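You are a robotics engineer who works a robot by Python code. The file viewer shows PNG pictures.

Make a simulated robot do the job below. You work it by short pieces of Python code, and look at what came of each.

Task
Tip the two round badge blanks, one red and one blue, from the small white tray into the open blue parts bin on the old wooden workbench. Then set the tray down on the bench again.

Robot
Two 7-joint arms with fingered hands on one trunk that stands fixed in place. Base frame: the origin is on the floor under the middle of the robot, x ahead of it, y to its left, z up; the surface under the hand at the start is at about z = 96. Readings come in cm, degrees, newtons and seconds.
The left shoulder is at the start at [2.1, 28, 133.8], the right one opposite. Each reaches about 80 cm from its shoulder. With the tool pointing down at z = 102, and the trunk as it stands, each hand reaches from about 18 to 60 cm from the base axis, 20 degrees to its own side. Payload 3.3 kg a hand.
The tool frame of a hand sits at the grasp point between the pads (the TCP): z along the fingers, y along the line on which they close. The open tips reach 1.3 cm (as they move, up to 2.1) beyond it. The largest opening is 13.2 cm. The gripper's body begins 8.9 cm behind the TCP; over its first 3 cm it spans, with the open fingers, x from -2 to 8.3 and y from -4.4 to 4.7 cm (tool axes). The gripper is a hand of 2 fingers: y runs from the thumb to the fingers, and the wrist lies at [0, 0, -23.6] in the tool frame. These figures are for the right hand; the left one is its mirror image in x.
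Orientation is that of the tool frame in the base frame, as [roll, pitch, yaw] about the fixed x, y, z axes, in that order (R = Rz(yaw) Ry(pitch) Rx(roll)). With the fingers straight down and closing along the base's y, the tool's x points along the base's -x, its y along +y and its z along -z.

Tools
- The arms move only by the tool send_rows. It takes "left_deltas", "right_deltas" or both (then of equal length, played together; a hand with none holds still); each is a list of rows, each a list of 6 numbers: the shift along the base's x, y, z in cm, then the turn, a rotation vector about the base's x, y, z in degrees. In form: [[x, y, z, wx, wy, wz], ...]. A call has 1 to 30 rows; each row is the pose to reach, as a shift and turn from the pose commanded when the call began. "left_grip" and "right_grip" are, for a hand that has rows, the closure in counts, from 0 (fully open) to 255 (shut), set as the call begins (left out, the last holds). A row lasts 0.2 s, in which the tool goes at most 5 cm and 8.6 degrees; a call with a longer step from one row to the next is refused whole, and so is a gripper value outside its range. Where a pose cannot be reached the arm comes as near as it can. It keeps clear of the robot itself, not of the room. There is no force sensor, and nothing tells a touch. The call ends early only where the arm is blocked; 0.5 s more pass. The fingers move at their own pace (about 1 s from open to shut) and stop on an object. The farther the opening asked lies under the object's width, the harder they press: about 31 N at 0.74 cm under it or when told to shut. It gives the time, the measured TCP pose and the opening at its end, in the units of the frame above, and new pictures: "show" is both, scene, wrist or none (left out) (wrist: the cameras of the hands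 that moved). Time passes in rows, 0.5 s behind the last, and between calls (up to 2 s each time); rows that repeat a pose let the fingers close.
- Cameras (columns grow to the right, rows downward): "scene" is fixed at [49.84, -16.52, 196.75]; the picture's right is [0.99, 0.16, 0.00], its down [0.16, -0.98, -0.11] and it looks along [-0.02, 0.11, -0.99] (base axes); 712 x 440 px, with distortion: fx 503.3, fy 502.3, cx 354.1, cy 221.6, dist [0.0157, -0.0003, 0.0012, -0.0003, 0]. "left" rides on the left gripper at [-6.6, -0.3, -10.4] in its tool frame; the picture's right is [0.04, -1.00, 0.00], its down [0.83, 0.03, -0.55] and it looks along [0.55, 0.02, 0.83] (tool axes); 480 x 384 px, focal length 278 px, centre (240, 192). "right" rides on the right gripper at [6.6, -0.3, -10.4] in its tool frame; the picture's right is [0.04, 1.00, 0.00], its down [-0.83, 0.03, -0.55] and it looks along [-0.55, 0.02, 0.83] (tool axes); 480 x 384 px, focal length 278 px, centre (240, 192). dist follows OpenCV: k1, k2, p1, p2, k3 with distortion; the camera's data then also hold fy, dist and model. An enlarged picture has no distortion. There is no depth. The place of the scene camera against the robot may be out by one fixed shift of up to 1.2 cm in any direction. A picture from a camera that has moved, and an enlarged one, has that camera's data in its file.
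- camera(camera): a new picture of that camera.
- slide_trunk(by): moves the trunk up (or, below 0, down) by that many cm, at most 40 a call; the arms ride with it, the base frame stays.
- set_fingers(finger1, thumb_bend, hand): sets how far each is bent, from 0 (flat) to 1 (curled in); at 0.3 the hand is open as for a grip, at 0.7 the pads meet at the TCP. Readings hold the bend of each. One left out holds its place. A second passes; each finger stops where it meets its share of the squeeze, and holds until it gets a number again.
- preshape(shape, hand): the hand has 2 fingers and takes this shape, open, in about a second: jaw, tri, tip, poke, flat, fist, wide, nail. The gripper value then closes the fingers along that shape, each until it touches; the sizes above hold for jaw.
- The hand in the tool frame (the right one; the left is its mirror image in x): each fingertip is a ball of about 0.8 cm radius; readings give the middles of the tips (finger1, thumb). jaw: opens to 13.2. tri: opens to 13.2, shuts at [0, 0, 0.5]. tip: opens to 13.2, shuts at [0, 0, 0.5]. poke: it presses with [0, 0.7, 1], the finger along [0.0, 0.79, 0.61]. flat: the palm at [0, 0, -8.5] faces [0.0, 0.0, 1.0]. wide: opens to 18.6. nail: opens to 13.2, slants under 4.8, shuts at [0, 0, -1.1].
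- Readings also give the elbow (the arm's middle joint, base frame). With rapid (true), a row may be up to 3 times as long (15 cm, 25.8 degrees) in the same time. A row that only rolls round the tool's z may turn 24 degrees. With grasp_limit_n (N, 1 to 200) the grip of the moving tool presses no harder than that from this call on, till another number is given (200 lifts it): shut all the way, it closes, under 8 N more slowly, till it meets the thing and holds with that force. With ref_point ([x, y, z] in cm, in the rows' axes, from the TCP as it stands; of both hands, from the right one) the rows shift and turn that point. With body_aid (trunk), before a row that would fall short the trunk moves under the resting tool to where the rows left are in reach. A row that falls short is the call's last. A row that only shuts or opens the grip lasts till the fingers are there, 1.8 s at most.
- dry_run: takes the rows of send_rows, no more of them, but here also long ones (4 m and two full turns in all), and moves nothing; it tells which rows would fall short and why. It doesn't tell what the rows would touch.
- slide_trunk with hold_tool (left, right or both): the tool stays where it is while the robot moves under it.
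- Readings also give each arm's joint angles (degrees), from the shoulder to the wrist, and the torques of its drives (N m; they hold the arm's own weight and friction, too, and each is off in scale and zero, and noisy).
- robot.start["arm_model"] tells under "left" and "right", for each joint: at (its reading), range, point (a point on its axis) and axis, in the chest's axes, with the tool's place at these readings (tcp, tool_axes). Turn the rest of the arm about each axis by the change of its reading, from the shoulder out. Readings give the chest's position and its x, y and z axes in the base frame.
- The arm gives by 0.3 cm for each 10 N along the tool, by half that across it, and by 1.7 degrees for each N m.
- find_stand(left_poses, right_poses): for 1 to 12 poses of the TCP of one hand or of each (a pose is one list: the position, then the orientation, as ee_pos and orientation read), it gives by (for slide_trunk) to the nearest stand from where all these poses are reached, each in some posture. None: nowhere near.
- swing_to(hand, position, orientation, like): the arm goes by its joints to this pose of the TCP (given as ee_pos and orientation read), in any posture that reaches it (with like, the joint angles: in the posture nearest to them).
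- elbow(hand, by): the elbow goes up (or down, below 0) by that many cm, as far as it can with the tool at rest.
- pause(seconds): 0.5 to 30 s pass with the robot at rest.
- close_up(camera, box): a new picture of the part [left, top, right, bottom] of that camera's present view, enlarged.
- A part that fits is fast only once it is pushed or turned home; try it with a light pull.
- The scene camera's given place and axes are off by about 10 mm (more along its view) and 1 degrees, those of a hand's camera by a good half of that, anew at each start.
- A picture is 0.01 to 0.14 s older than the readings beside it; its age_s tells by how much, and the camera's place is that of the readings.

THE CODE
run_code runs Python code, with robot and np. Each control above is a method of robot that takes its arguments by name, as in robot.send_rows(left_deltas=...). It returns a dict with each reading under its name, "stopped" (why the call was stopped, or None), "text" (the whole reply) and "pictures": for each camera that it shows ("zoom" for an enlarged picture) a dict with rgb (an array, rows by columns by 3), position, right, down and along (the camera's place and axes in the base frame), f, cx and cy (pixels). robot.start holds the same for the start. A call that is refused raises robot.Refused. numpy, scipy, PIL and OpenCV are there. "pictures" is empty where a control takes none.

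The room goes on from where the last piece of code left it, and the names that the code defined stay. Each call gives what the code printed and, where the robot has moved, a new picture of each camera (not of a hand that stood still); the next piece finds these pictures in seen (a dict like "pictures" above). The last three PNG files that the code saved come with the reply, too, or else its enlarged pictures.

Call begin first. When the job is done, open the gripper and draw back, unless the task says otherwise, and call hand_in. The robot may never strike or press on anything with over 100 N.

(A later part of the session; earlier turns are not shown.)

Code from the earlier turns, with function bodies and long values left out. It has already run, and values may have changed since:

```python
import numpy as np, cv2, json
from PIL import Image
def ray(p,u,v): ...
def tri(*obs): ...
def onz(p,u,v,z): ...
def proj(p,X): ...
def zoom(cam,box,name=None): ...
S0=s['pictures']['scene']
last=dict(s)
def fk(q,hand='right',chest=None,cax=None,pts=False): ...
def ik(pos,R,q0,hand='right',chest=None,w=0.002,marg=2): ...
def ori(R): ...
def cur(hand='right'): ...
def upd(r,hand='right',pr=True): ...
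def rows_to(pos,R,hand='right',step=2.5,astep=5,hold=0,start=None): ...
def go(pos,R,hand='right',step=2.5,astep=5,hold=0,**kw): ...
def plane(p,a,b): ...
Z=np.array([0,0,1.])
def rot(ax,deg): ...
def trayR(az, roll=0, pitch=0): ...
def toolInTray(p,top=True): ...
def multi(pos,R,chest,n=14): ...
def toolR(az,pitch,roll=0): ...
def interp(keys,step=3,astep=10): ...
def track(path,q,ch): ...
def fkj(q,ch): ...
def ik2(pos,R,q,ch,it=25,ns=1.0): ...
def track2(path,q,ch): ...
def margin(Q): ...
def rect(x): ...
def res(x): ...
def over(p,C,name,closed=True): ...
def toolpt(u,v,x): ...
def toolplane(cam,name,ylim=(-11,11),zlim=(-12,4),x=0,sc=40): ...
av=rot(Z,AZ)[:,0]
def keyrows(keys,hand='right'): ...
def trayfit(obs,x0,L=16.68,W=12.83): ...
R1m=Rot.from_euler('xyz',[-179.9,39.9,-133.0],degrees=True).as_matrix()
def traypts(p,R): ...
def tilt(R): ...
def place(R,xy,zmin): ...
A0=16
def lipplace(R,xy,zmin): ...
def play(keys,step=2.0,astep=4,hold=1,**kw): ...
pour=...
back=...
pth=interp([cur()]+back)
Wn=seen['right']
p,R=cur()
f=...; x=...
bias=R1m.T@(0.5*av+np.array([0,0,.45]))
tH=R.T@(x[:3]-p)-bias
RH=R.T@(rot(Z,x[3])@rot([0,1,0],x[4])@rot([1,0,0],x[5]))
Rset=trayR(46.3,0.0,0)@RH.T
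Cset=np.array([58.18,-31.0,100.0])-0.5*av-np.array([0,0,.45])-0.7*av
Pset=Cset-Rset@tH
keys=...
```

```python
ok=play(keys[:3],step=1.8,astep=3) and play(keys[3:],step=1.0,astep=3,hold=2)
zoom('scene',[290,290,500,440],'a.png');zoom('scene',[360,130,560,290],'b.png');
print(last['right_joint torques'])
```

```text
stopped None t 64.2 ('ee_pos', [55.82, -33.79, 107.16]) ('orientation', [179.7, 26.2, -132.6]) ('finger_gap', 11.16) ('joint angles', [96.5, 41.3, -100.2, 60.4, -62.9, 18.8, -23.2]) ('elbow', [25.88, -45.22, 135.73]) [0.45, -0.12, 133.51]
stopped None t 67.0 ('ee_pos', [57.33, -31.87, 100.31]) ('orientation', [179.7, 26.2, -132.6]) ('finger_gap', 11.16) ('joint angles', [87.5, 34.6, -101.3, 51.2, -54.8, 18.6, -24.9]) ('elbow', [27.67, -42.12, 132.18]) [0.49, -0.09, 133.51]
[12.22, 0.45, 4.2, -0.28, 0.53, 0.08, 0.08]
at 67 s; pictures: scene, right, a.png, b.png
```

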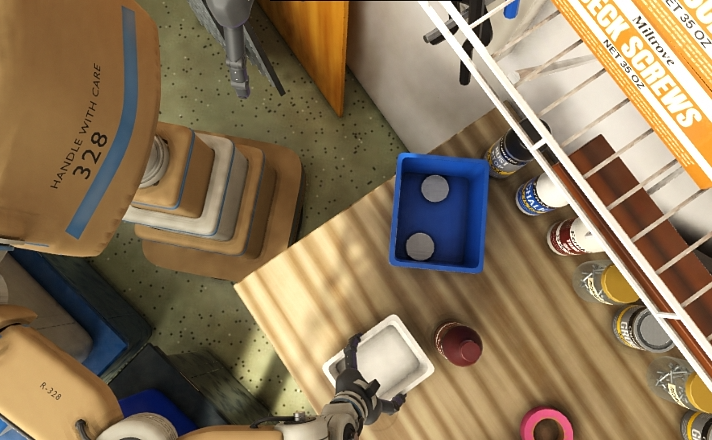

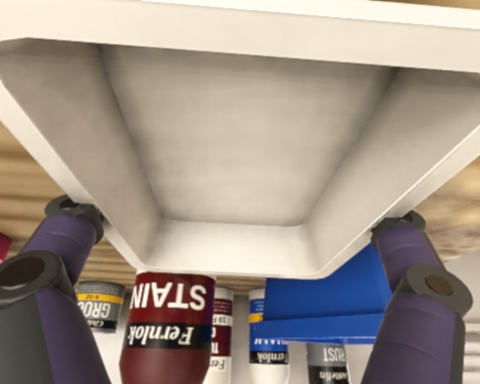

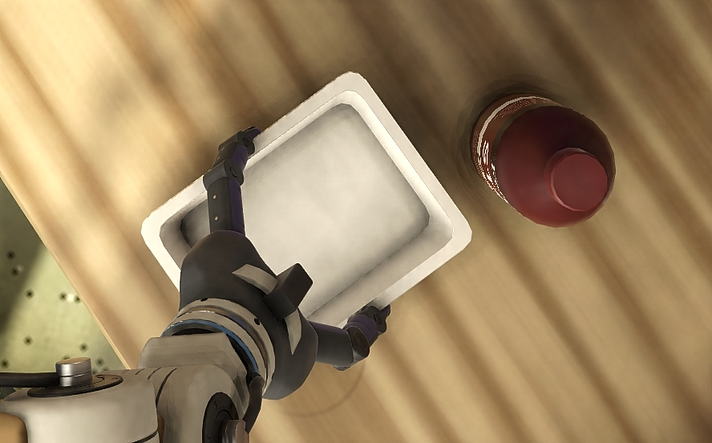

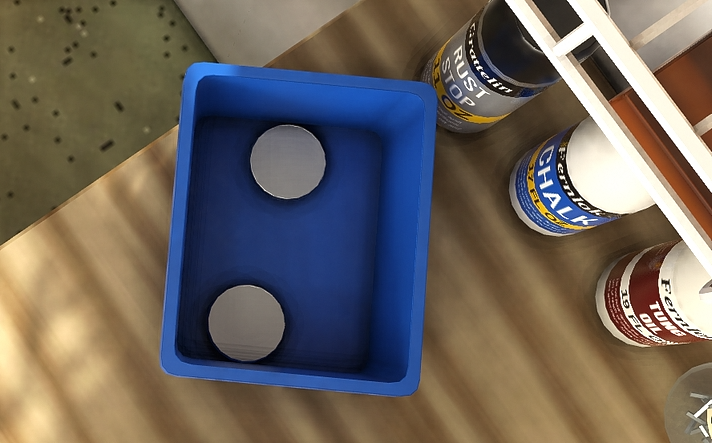

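```python
tq0=None
for dz in(0.7,0.35,0.1,-0.1,-0.3):
    r=go(Pset+[0,0,dz],Rset,step=0.4,hold=1);tq=np.array(last['right_joint torques']);print(dz,tq)
    if tq0 is None:tq0=tq
    if abs(tq[0]-tq0[0])>2.0: break
```

```text
stopped None t 68.2 ('ee_pos', [57.89, -31.58, 99.05]) ('orientation', [179.7, 26.2, -132.6]) ('finger_gap', 11.16) ('joint angles', [85.9, 32.4, -102.2, 47.3, -53.2, 19.9, -25.9]) ('elbow', [27.9, -41.04, 131.28]) [0.5, -0.09, 133.5]
0.7 [11.92  0.09  4.11 -0.12  0.62  0.06  0.05]
stopped None t 68.9 ('ee_pos', [57.75, -31.74, 98.58]) ('orientation', [-179.9, 25.8, -131.9]) ('finger_gap', 11.16) ('joint angles', [85.6, 32.4, -102.5, 47.2, -52.9, 19.8, -26.5]) ('elbow', [27.72, -41.53, 130.76]) [0.49, -0.09, 133.5]
0.35 [12.    0.53  4.28 -0.19  0.7   0.13  0.05]
stopped None t 69.5 ('ee_pos', [57.7, -31.8, 98.54]) ('orientation', [179.5, 26.2, -132.6]) ('finger_gap', 11.16) ('joint angles', [85.2, 32.4, -102.2, 46.8, -52.6, 20.0, -26.2]) ('elbow', [28.02, -41.33, 131.04]) [0.48, -0.09, 133.51]
0.1 [11.56 -0.16  3.71 -0.45  0.56  0.08  0.1 ]
stopped None t 69.9 ('ee_pos', [57.87, -31.76, 98.37]) ('orientation', [-180.0, 26.2, -132.4]) ('finger_gap', 11.12) ('joint angles', [84.9, 32.4, -102.1, 47.1, -52.2, 19.3, -26.1]) ('elbow', [28.03, -41.16, 130.59]) [0.4, -0.15, 133.66]
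-0.1 [ 9.31 -0.77  2.84 -0.4   0.21  0.27  0.14]
at 70 s; pictures: scene, right
```

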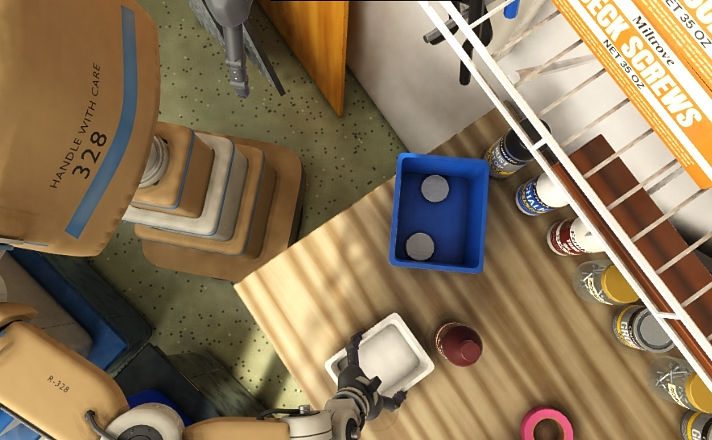

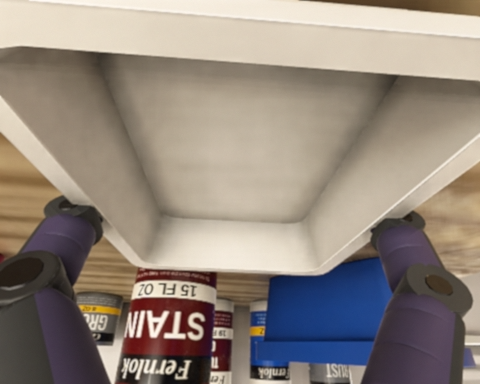

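```python
r=upd(robot.send_rows(right_deltas=[[0]*6]*3,right_grip=62))
r=upd(robot.send_rows(right_deltas=[[0]*6]*4,right_grip=20))
zoom('scene',[290,290,500,440],'a.png');
```

```text
stopped None t 71.7 ('ee_pos', [57.71, -31.52, 97.96]) ('orientation', [179.4, 26.2, -132.6]) ('finger_gap', 14.06) ('joint angles', [84.6, 32.0, -102.3, 46.2, -52.2, 20.1, -26.2]) ('elbow', [28.28, -40.76, 130.82]) [0.6, -0.15, 133.57]
stopped None t 73.1 ('ee_pos', [57.71, -31.53, 97.95]) ('orientation', [179.4, 26.2, -132.6]) ('finger_gap', 17.23) ('joint angles', [84.6, 32.0, -102.3, 46.2, -52.1, 20.1, -26.2]) ('elbow', [28.28, -40.76, 130.82]) [0.6, -0.15, 133.57]
at 73 s; pictures: scene, right, a.png
```

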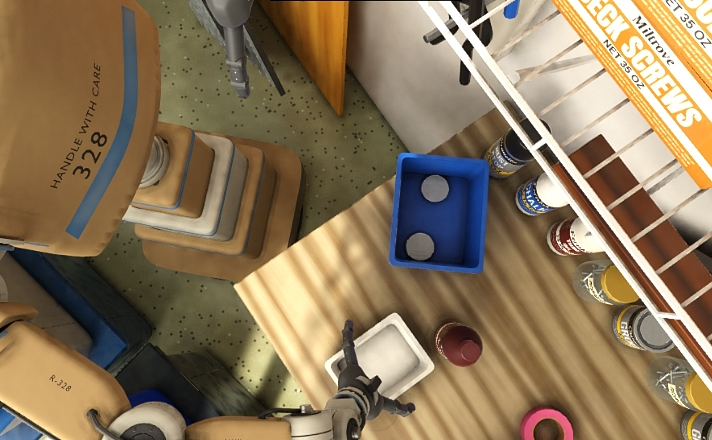

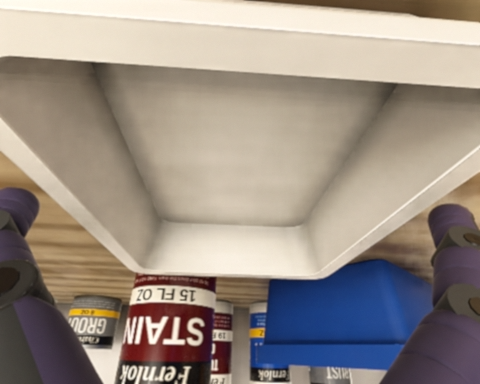

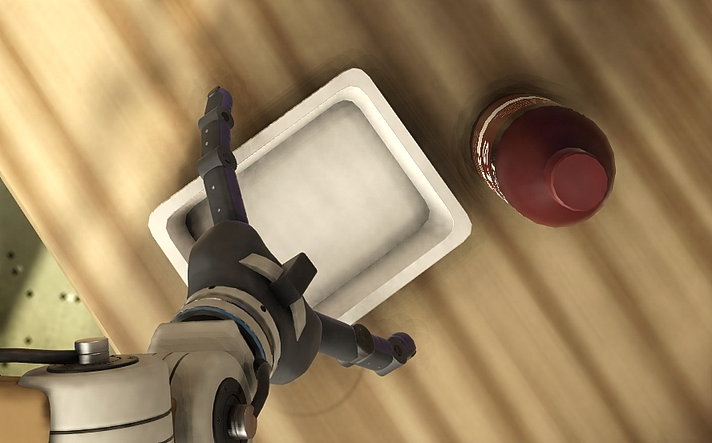

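```python
p,R=cur()
ok=play([(p-8*R[:,2],R),(np.array([46,-41,119.]),toolR(40,62,180))],step=1.6,astep=3)
upd(robot.pause(seconds=2),pr=False)
Sn=robot.camera(camera='scene')['pictures']['scene']
Image.fromarray(((S0['rgb'].astype(float)+Sn['rgb'])/2).astype(np.uint8)).save('a.png')
zoom('scene',[300,135,620,430],'b.png');
```

```text
stopped None t 77.1 ('ee_pos', [45.88, -41.07, 119.08]) ('orientation', [-179.5, 27.7, -140.3]) ('finger_gap', 17.23) ('joint angles', [124.9, 64.8, -109.1, 90.9, -74.4, 20.3, -9.1]) ('elbow', [14.73, -53.25, 141.67]) [0.41, -0.3, 133.49]
at 79 s; pictures: scene, right, a.png, b.png
```

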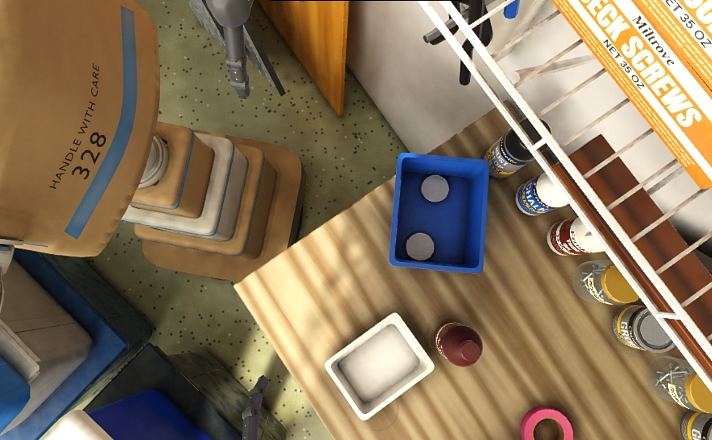

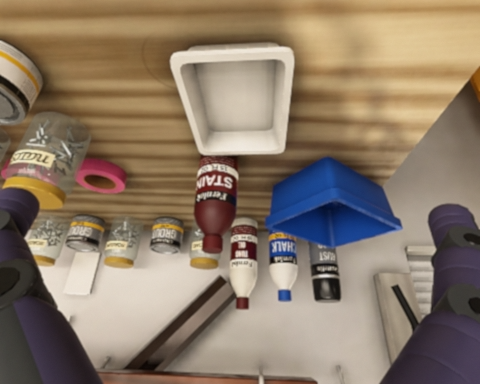

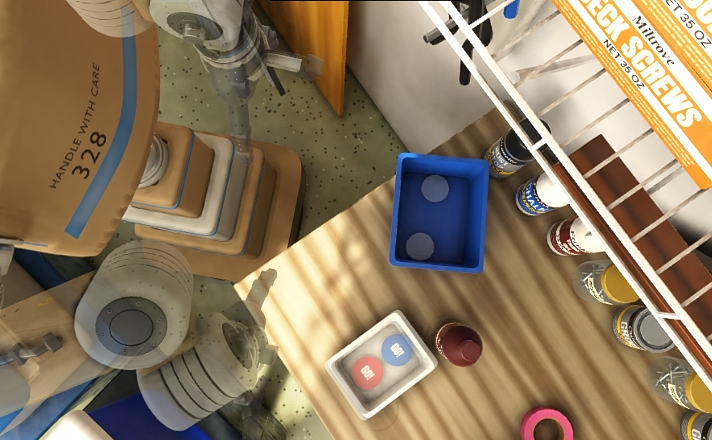

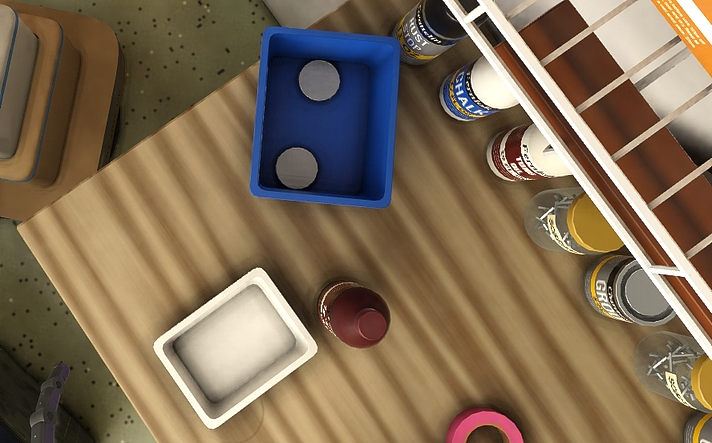

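Request:
hand_in()

```text
Handed in.
```

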